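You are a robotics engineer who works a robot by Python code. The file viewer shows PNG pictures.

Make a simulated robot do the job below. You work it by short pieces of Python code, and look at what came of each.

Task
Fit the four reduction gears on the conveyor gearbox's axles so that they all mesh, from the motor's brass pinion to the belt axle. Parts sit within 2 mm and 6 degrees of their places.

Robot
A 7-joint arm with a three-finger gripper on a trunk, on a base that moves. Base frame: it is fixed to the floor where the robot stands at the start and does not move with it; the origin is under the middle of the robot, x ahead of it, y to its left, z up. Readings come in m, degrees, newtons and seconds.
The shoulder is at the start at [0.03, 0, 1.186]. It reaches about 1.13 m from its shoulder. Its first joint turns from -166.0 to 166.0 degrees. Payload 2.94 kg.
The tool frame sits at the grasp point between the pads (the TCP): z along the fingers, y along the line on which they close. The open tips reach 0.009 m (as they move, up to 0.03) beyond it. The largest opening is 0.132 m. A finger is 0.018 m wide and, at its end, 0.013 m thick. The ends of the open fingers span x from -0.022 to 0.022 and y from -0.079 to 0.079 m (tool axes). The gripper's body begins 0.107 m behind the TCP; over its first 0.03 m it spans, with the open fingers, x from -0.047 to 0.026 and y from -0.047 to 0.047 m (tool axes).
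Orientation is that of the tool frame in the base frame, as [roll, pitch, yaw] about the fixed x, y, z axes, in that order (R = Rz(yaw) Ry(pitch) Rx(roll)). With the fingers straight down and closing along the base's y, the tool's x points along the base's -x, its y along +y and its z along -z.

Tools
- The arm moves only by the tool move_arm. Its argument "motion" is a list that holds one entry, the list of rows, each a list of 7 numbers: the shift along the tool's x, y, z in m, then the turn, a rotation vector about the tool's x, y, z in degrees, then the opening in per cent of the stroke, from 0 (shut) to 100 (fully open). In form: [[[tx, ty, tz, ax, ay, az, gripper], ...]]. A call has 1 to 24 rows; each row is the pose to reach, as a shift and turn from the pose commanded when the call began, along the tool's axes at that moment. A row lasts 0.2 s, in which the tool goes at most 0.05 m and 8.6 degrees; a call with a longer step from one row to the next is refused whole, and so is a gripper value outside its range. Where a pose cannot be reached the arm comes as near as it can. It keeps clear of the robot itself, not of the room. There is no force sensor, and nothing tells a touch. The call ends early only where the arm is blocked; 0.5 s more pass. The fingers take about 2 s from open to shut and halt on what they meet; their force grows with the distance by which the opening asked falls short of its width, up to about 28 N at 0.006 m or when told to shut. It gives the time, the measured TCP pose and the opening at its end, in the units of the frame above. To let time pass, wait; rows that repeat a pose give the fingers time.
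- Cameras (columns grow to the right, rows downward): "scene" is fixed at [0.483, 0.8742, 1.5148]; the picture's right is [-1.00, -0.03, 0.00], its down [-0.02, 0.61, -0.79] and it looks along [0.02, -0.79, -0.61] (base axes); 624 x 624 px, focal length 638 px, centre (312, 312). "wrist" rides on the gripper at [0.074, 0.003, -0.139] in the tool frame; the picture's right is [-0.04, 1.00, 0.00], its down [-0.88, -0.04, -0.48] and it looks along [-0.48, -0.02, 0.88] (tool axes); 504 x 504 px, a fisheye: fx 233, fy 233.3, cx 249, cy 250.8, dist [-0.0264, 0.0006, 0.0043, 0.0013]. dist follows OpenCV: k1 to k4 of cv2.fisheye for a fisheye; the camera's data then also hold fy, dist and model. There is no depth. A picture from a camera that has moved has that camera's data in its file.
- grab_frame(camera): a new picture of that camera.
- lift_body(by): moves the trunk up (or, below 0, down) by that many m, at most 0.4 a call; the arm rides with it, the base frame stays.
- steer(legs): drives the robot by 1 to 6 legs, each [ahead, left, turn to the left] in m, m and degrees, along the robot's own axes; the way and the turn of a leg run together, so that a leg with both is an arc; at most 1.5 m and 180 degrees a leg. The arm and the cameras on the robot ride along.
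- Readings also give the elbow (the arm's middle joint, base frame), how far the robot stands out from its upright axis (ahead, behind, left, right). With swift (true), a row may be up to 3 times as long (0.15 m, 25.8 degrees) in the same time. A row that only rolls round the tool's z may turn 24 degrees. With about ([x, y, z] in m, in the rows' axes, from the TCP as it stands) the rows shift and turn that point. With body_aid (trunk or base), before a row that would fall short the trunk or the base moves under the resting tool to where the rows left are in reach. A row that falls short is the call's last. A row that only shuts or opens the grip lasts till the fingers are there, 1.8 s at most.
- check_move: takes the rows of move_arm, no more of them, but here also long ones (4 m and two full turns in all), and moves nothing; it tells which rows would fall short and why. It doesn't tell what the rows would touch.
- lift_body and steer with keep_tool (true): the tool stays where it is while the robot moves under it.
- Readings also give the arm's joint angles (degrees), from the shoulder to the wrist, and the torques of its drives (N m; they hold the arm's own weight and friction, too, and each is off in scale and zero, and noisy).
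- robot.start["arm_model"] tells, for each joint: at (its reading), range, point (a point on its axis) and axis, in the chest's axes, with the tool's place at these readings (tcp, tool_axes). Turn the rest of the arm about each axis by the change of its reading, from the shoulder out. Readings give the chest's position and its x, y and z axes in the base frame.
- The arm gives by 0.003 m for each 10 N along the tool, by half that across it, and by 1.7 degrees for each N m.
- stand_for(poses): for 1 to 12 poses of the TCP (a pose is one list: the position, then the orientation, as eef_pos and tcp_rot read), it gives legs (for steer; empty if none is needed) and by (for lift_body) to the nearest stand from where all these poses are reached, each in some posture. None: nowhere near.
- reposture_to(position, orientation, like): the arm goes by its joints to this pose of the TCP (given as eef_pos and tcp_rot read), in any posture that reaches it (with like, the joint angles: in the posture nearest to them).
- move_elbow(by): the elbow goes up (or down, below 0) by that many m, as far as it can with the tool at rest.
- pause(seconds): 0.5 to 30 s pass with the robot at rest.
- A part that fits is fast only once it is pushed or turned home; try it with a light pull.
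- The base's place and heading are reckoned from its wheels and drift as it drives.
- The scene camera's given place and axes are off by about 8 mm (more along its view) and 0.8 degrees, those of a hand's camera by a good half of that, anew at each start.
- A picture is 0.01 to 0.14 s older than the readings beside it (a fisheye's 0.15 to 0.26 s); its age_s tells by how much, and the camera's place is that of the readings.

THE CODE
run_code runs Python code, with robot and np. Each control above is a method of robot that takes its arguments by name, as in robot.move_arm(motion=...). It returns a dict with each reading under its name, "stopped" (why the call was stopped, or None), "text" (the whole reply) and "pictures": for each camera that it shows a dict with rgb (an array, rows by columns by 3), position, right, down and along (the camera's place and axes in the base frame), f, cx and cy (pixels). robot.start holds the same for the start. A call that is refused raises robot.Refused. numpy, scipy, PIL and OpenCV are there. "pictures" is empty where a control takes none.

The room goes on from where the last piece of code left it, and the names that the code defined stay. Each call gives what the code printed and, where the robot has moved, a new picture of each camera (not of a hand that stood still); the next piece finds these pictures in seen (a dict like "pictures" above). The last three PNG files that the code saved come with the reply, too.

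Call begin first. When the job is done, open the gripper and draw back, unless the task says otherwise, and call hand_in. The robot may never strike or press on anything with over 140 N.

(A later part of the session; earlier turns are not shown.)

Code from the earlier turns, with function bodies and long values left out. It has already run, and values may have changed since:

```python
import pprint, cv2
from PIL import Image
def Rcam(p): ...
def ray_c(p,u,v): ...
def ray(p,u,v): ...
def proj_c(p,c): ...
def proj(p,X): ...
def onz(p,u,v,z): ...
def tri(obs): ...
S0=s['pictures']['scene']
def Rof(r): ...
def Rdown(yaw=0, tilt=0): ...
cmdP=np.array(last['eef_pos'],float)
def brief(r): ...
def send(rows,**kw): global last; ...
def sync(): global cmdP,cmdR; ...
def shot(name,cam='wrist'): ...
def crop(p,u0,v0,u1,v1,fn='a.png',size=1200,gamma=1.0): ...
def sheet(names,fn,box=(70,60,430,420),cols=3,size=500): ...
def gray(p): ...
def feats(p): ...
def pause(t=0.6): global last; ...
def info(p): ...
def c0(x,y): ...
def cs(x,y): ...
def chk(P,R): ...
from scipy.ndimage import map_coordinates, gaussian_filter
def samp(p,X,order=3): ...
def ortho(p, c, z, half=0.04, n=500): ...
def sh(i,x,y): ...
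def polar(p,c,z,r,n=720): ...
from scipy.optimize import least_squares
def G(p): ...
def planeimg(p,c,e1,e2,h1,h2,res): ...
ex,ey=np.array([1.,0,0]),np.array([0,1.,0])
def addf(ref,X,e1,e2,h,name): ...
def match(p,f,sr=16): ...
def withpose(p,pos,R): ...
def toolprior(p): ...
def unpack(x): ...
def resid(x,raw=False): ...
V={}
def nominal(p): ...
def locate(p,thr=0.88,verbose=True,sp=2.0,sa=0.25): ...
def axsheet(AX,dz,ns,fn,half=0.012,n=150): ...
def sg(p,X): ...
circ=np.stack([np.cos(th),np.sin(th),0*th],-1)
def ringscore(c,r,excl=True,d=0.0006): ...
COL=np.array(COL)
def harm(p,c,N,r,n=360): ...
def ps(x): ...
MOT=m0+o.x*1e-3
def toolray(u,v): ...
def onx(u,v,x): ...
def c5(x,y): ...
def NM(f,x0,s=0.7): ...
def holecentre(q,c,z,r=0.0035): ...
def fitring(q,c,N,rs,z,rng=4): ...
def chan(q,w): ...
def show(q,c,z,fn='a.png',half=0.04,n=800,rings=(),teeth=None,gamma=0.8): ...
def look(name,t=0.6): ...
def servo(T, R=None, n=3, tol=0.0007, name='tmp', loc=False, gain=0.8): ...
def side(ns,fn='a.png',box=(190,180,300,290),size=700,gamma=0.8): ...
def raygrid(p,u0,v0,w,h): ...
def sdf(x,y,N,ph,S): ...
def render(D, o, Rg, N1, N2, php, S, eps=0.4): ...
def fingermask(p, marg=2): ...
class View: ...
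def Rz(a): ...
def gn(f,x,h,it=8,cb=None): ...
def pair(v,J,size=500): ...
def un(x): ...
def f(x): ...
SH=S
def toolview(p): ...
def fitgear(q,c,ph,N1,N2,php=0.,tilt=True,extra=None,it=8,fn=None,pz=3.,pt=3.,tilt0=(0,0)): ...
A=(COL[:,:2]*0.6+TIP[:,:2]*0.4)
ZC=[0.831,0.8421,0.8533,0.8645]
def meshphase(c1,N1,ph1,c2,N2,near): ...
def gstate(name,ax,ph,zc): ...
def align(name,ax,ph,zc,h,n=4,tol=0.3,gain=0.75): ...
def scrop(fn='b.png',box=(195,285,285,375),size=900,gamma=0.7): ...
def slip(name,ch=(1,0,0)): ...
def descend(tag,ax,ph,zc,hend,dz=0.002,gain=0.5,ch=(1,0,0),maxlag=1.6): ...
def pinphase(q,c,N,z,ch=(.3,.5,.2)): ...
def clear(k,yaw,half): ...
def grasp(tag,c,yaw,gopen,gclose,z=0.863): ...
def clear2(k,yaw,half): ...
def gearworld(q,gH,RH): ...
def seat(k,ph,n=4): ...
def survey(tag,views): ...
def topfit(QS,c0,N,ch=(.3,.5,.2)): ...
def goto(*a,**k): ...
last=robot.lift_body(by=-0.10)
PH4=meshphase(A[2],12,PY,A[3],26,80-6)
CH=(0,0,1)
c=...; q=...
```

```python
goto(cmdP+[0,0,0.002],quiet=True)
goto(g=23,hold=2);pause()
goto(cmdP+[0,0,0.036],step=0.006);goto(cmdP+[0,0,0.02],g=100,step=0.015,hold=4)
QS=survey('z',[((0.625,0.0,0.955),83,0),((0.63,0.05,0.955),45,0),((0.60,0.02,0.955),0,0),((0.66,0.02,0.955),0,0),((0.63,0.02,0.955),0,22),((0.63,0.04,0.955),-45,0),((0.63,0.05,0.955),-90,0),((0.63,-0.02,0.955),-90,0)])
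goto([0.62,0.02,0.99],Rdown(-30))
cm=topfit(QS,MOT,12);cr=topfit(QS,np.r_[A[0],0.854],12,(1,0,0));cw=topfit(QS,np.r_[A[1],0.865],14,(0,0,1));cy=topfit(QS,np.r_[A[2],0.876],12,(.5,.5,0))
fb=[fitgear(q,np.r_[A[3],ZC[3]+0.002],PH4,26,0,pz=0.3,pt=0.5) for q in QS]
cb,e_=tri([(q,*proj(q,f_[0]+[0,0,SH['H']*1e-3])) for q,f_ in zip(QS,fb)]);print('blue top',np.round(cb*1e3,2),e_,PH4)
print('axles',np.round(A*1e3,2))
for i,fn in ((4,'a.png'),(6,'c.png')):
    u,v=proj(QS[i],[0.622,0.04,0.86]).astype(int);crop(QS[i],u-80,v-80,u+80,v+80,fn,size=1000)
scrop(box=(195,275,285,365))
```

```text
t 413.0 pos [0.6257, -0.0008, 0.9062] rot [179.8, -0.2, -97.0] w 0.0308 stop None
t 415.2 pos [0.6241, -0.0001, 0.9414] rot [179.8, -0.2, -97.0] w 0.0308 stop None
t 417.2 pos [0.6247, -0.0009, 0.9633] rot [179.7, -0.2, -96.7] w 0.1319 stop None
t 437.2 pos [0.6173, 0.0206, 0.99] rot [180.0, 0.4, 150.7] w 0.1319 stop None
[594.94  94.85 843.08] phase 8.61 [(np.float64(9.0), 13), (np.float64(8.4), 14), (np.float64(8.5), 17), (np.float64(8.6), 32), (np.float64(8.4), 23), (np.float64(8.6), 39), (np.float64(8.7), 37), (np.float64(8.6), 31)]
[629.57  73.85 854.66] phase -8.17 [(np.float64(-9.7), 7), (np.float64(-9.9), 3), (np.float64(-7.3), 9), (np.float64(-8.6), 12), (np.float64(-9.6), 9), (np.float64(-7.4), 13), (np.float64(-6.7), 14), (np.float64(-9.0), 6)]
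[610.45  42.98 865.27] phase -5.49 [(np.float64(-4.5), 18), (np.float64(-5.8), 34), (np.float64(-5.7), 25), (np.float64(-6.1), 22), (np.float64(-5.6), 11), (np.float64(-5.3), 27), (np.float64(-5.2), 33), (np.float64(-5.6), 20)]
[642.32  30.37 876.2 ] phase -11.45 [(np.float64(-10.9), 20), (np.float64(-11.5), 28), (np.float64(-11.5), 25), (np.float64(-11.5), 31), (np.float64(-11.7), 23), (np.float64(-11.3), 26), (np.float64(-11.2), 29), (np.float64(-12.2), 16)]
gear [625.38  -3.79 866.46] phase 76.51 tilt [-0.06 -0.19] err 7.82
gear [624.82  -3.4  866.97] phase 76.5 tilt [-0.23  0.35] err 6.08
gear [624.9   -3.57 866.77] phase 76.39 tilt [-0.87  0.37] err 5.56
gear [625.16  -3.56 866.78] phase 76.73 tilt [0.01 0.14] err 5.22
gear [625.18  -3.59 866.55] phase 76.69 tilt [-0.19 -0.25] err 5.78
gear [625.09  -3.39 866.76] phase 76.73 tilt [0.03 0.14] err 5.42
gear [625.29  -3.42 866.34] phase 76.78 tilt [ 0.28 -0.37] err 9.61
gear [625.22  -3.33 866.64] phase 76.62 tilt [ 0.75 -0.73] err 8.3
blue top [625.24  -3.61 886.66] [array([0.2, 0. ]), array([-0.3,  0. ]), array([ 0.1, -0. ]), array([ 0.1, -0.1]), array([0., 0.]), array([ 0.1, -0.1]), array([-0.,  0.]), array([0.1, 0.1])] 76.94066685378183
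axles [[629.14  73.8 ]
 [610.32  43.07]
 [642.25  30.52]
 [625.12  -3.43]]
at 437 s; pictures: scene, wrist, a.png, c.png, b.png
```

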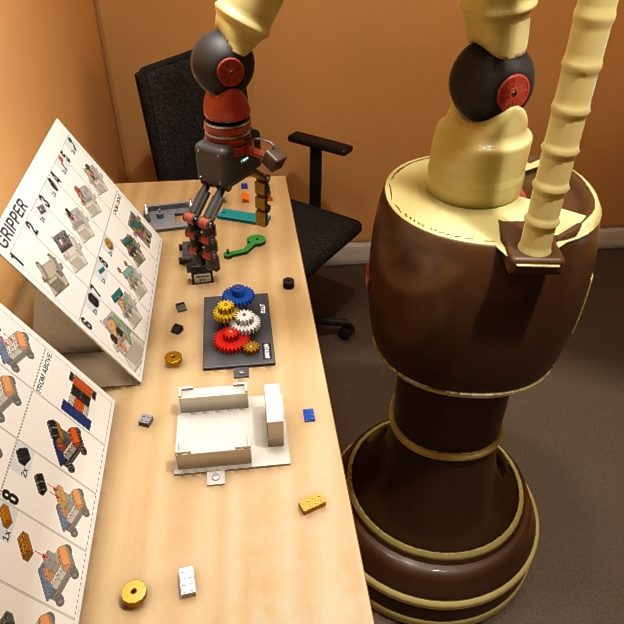

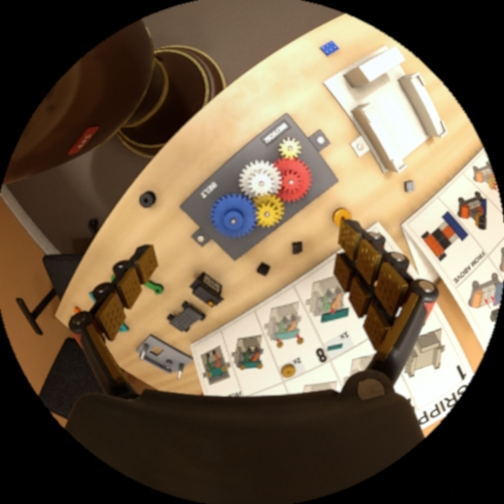

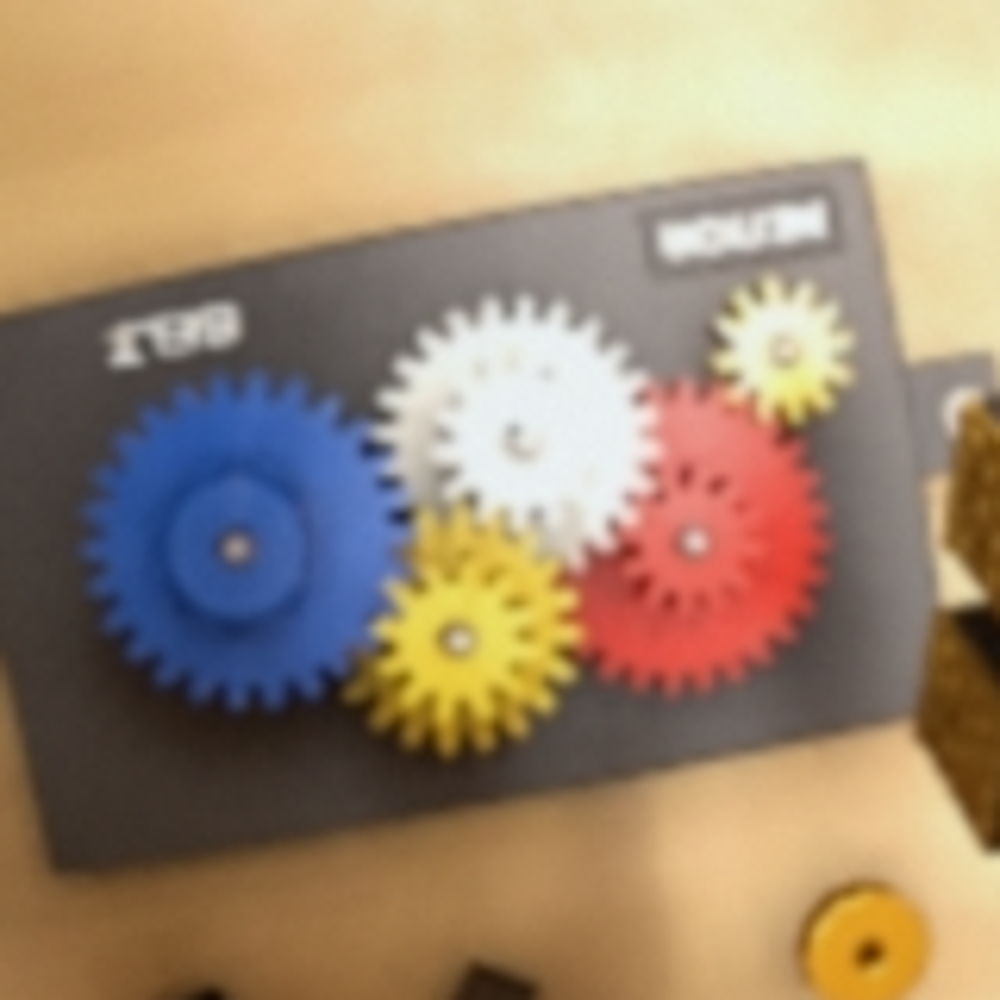

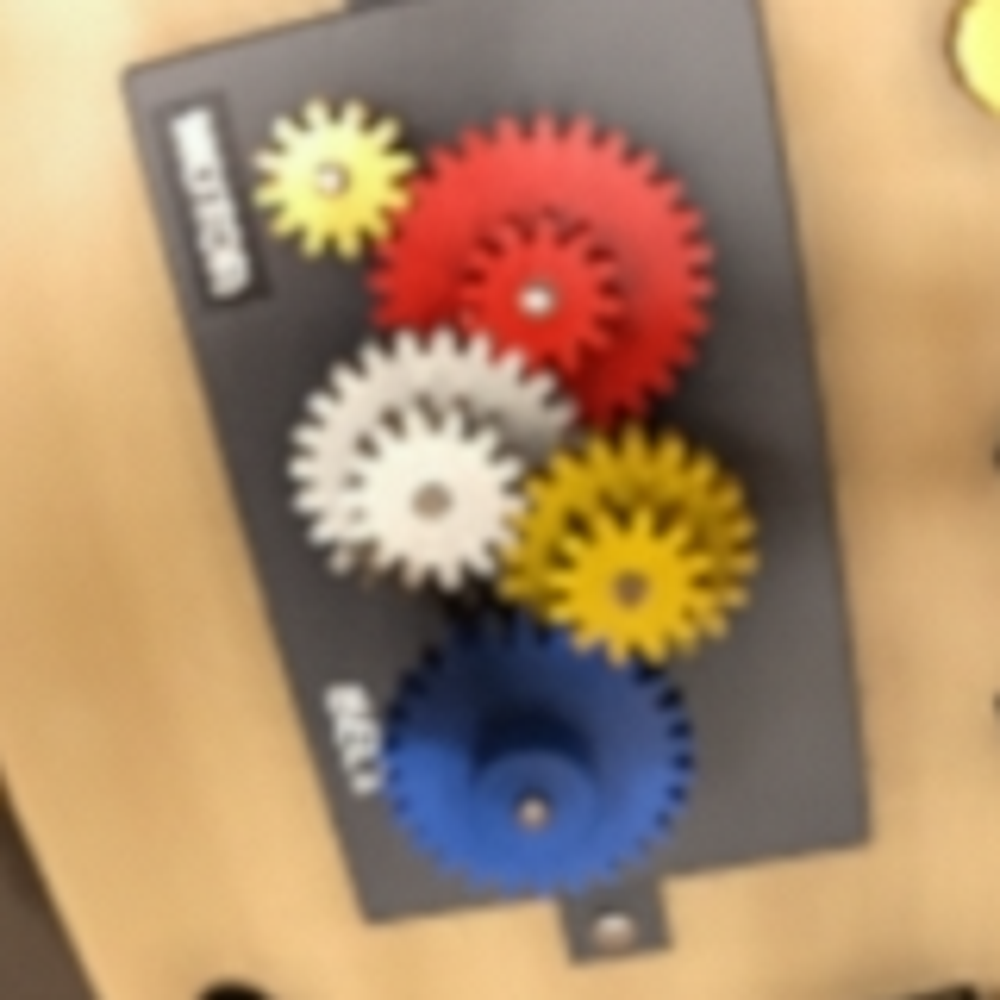

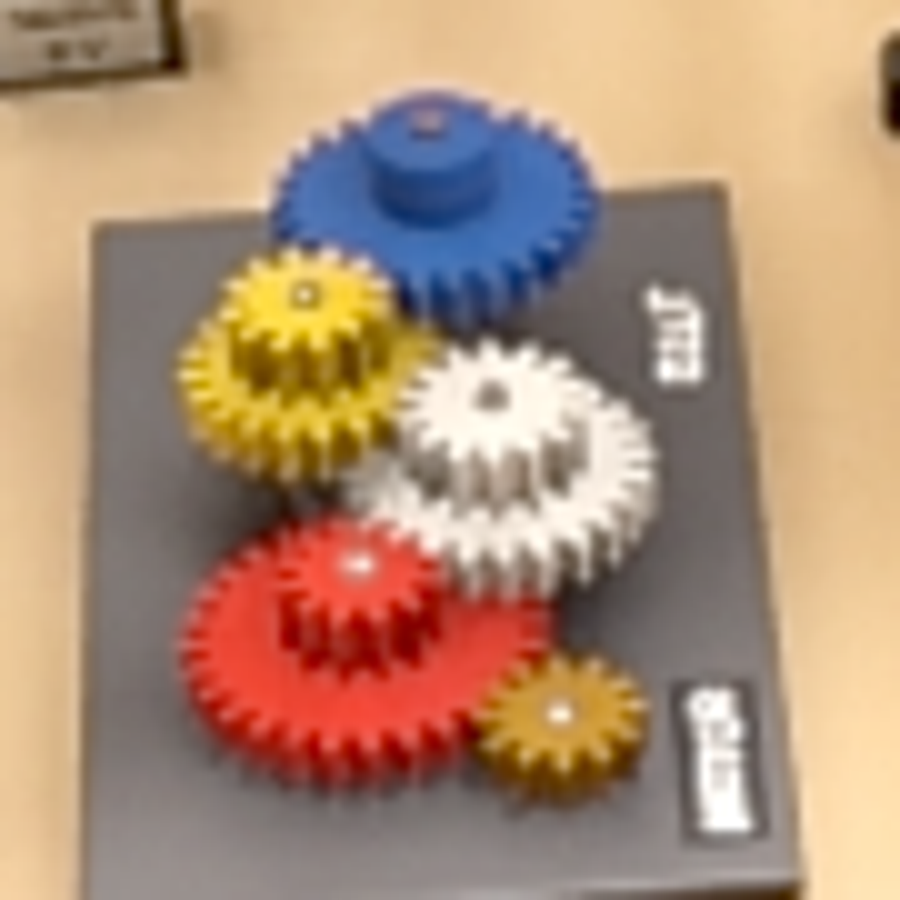

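```python
goto([0.62,-0.05,1.05],Rdown(0),g=100)
goto([0.66,-0.33,1.12],Rdown(0));pause(2)
p=shot('sf','scene')
k_=np.median(S0['rgb'][400:600,290:330].astype(float)/p['rgb'][400:600,290:330],axis=(0,1))
d=np.abs(p['rgb']*k_-S0['rgb']).max(2)
Image.fromarray(np.hstack([S0['rgb'][110:,:380],p['rgb'][110:,:380],np.dstack([np.clip(d*2,0,255).astype(np.uint8)]*3)[110:,:380]])).resize((1710,771)).save('a.png')
# gear height from the start scene picture (oblique, sharp)
sq=dict(S0);sq['w']=0
top=onz(sq,249,545.3,0.8433);v=View(sq,top-[0,0,0.022],26)
def f(x):
    S=dict(SH);S.update(hw=x[3],H=x[4],blur=x[5],ra=x[6],hub=x[7])
    return v.res(top+[x[0]*1e-3,x[1]*1e-3,-x[4]*1e-3],Rz(x[2]),26,0,0,S)/12
for H0,hw0 in ((20.6,7.7),(23,10)):
    x=gn(f,[0,0,-6,hw0,H0,0.5,1.5,11],0.04,it=20,cb=v.reweight);print(np.round(x,2),np.abs(v.e).mean())
print('tops minus collars mm',np.round((np.array([cr[2],cw[2],cy[2],cb[2]])-COL[:,2])*1e3,1))
```

```text
t 438.6 pos [0.619, -0.0514, 1.0494] rot [179.7, 0.4, -179.5] w 0.1319 stop None
t 442.1 pos [0.659, -0.3292, 1.1202] rot [180.0, 0.3, -179.5] w 0.1319 stop None
code62:5: RuntimeWarning: invalid value encountered in divide
  k_=np.median(S0['rgb'][400:600,290:330].astype(float)/p['rgb'][400:600,290:330],axis=(0,1))
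code62:7: RuntimeWarning: invalid value encountered in cast
  Image.fromarray(np.hstack([S0['rgb'][110:,:380],p['rgb'][110:,:380],np.dstack([np.clip(d*2,0,255).astype(np.uint8)]*3)[110:,:380]])).resize((1710,771)).save('a.png')
[ 0.17 -0.57 -6.35  7.76 20.58  0.45  1.65 10.88] 7.8384008197248765
[ 0.17 -0.58 -6.3   8.23 21.06  0.46  1.7  10.88] 7.916349615093564
tops minus collars mm [22.3 23.2 22.9 22.1]
at 444 s; pictures: scene, wrist, a.png
```

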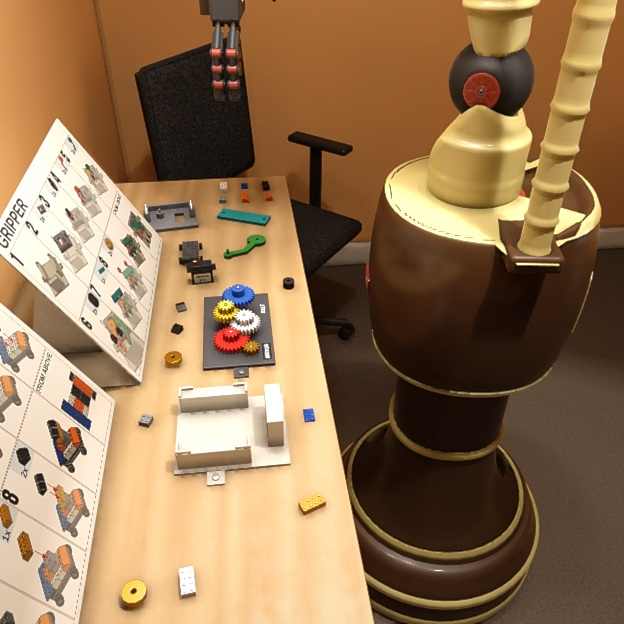

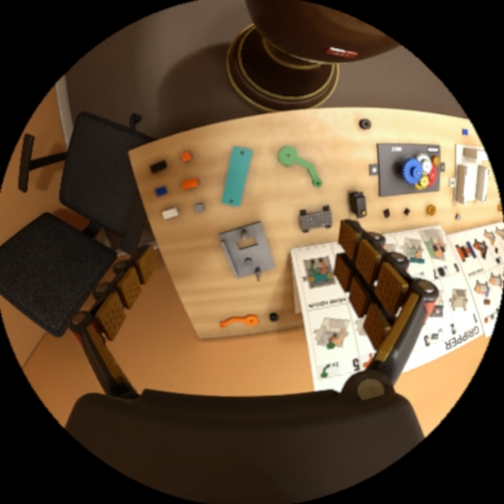

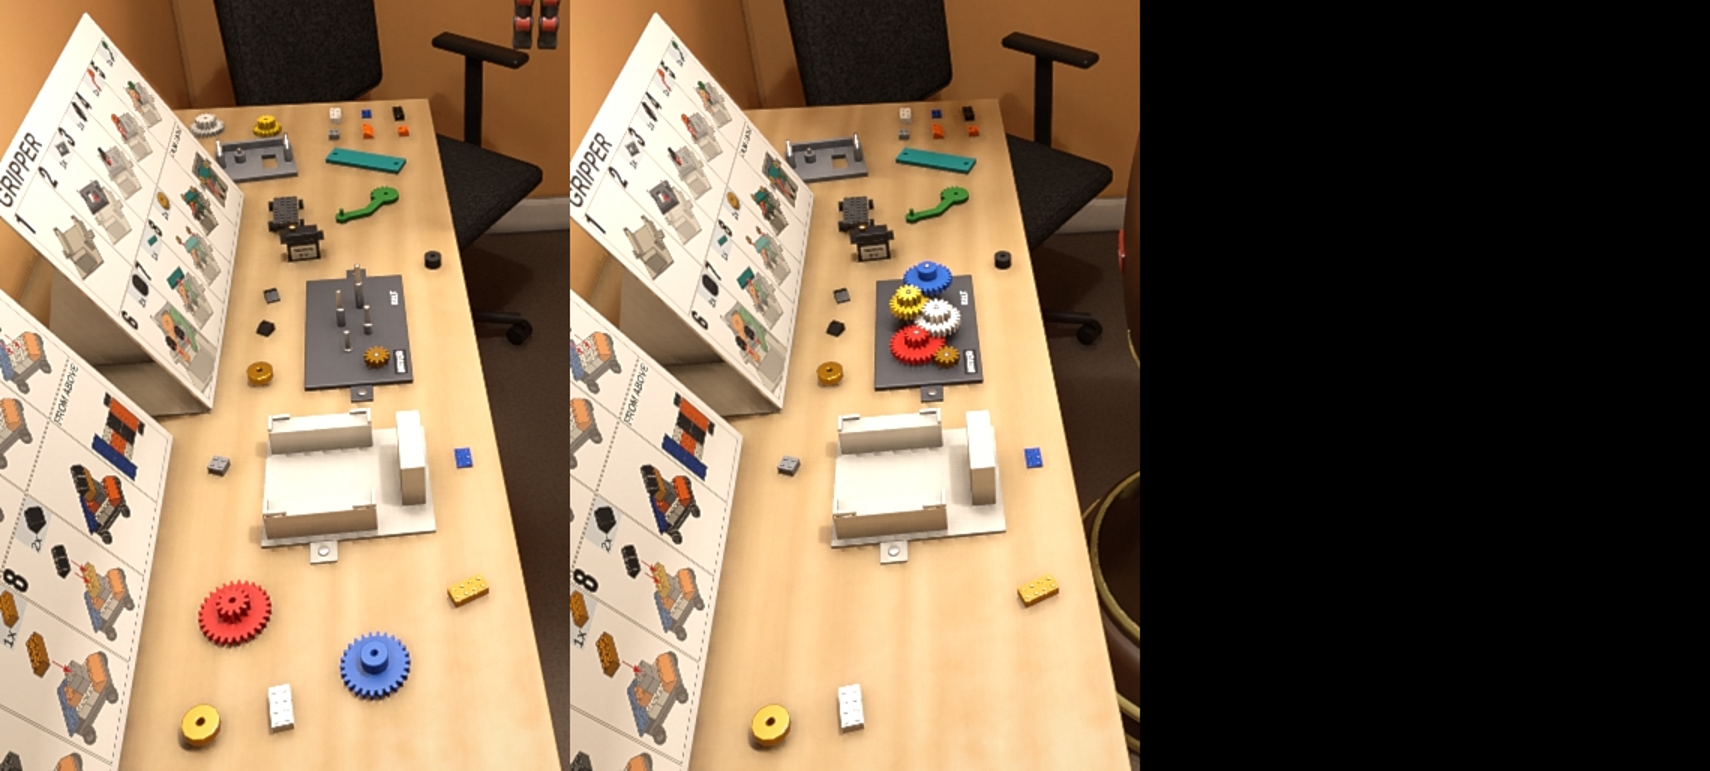

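```python
# table height from its near edge (seen from above) and from the wood grain
allv=[V[n] for n in ('g0','g1','g2','g3','g4','g5','g6','g7','g8','k3','k4','k5')]+QS
obs=[]
for q in allv:
    for y in np.arange(-0.1,0.16,0.02):
        x0=0.587+(y+0.57)*(0.426-0.587)/1.097-0.004
        xs=x0+np.arange(-0.012,0.012,0.0002);Xs=np.stack([xs,0*xs+y,0*xs+0.822],-1);uv=proj(q,Xs)
        if q['position'][0]<x0+0.012 or np.hypot(*(uv[60]-[249,251]))>200 or fingermask(q,4)[int(uv[60,1]),int(uv[60,0])] or uv[60,1]>380: continue
        I=sg(q,Xs);lo,hi=I[:15].mean(),I[-15:].mean()
        if hi-lo<70 or I[:15].std()>6: continue
        i=np.argmax(I>(lo+hi)/2);xe=np.interp((lo+hi)/2,I[i-1:i+1],xs[i-1:i+1])
        o=q['position'];obs.append((xe,y,(xe-o[0]+0.147*(y-o[1]))/(0.822-o[2])))
obs=np.array(obs);Am=np.c_[np.ones(len(obs)),obs[:,1],-obs[:,2]]
so=least_squares(lambda k:(Am@k-obs[:,0])/0.0002,[0.5,-0.147,0],loss='soft_l1');print(len(obs),'slope range',obs[:,2].min(),obs[:,2].max(),'table z',0.822+so.x[2],'rms',np.std(Am@so.x-obs[:,0]))
def hp(I): return gaussian_filter(np.log(I+5),2)-gaussian_filter(np.log(I+5),10)
for c_ in ((0.535,0.03),(0.585,-0.15),(0.53,0.13)):
    sc=[]
    zs=np.arange(0.816,0.828,0.0005)
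    for z in zs:
        ims=[hp(planeimg(q,(*c_,z),ey,ex,70,36,0.0005))[12:-12,12:-12] for q in (V['g1'],V['g2'],V['g3'],V['g4'],V['k3'],V['k4'],V['k0'],V['k1'],V['k2'])]
        ims=np.array([i/np.linalg.norm(i) for i in ims]);sc.append(np.linalg.norm(ims.mean(0)))
    print(c_,zs[np.argmax(sc)],round(max(sc),2))
# collar heights, by the centre of the bright ring in two wide-baseline sets
sq2=dict(S0);sq2['cx']=S0['cx']-4.3;sq2['cy']=S0['cy']-2.0
im=np.array(Image.fromarray(S0['rgb'][280:355,215:265]).resize((700,1050),Image.BICUBIC))
for a,zc in zip(A,COL[:,2]):
    for z,r,col in ((zc,0.005,(0,255,0)),(zc+0.024,0.003,(0,255,255)),(0.8295,0.005,(255,0,0))):
        uv=(proj(sq2,np.r_[a,z]+circ*r)-[215,280]+.5)*14-.5;cv2.polylines(im,[np.round(uv*16).astype(np.int32)],True,col,1,cv2.LINE_AA,4)
Image.fromarray(im).save('a.png')
```

```text
199 slope range 0.11775109914013425 0.5963343697622019 table z 0.8222222084763965 rms 0.00026781187533065894
(0.535, 0.03) 0.8209999999999994 0.79
(0.585, -0.15) 0.8229999999999992 0.93
(0.53, 0.13) 0.8229999999999992 0.84
at 444 s; pictures: a.png
```

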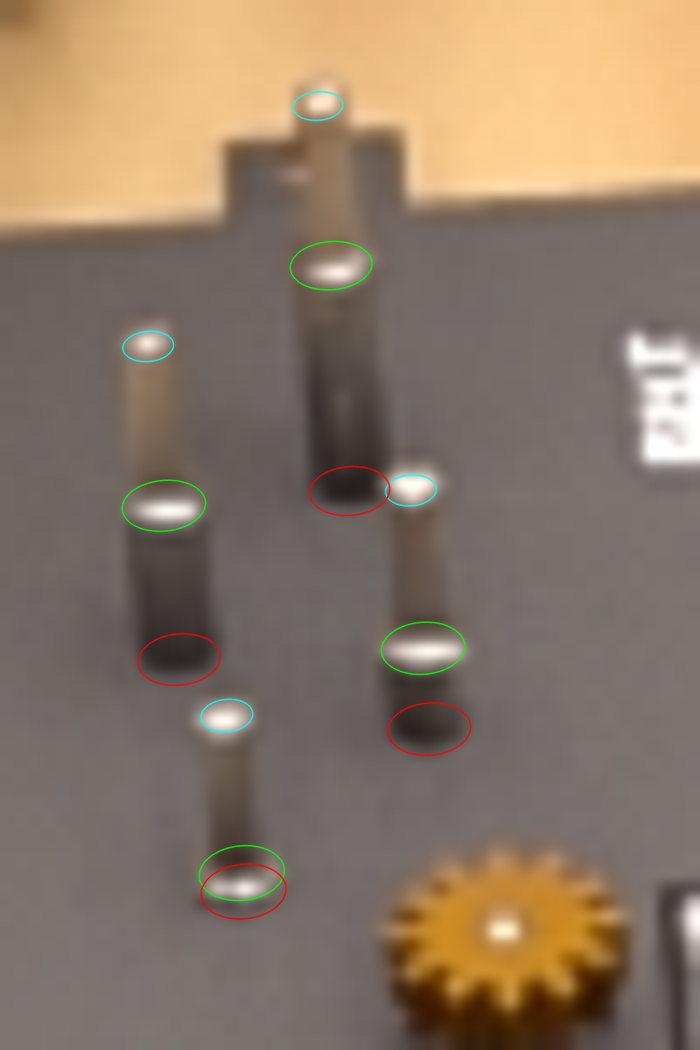

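Request:
hand_in()

```text
Handed in.
```

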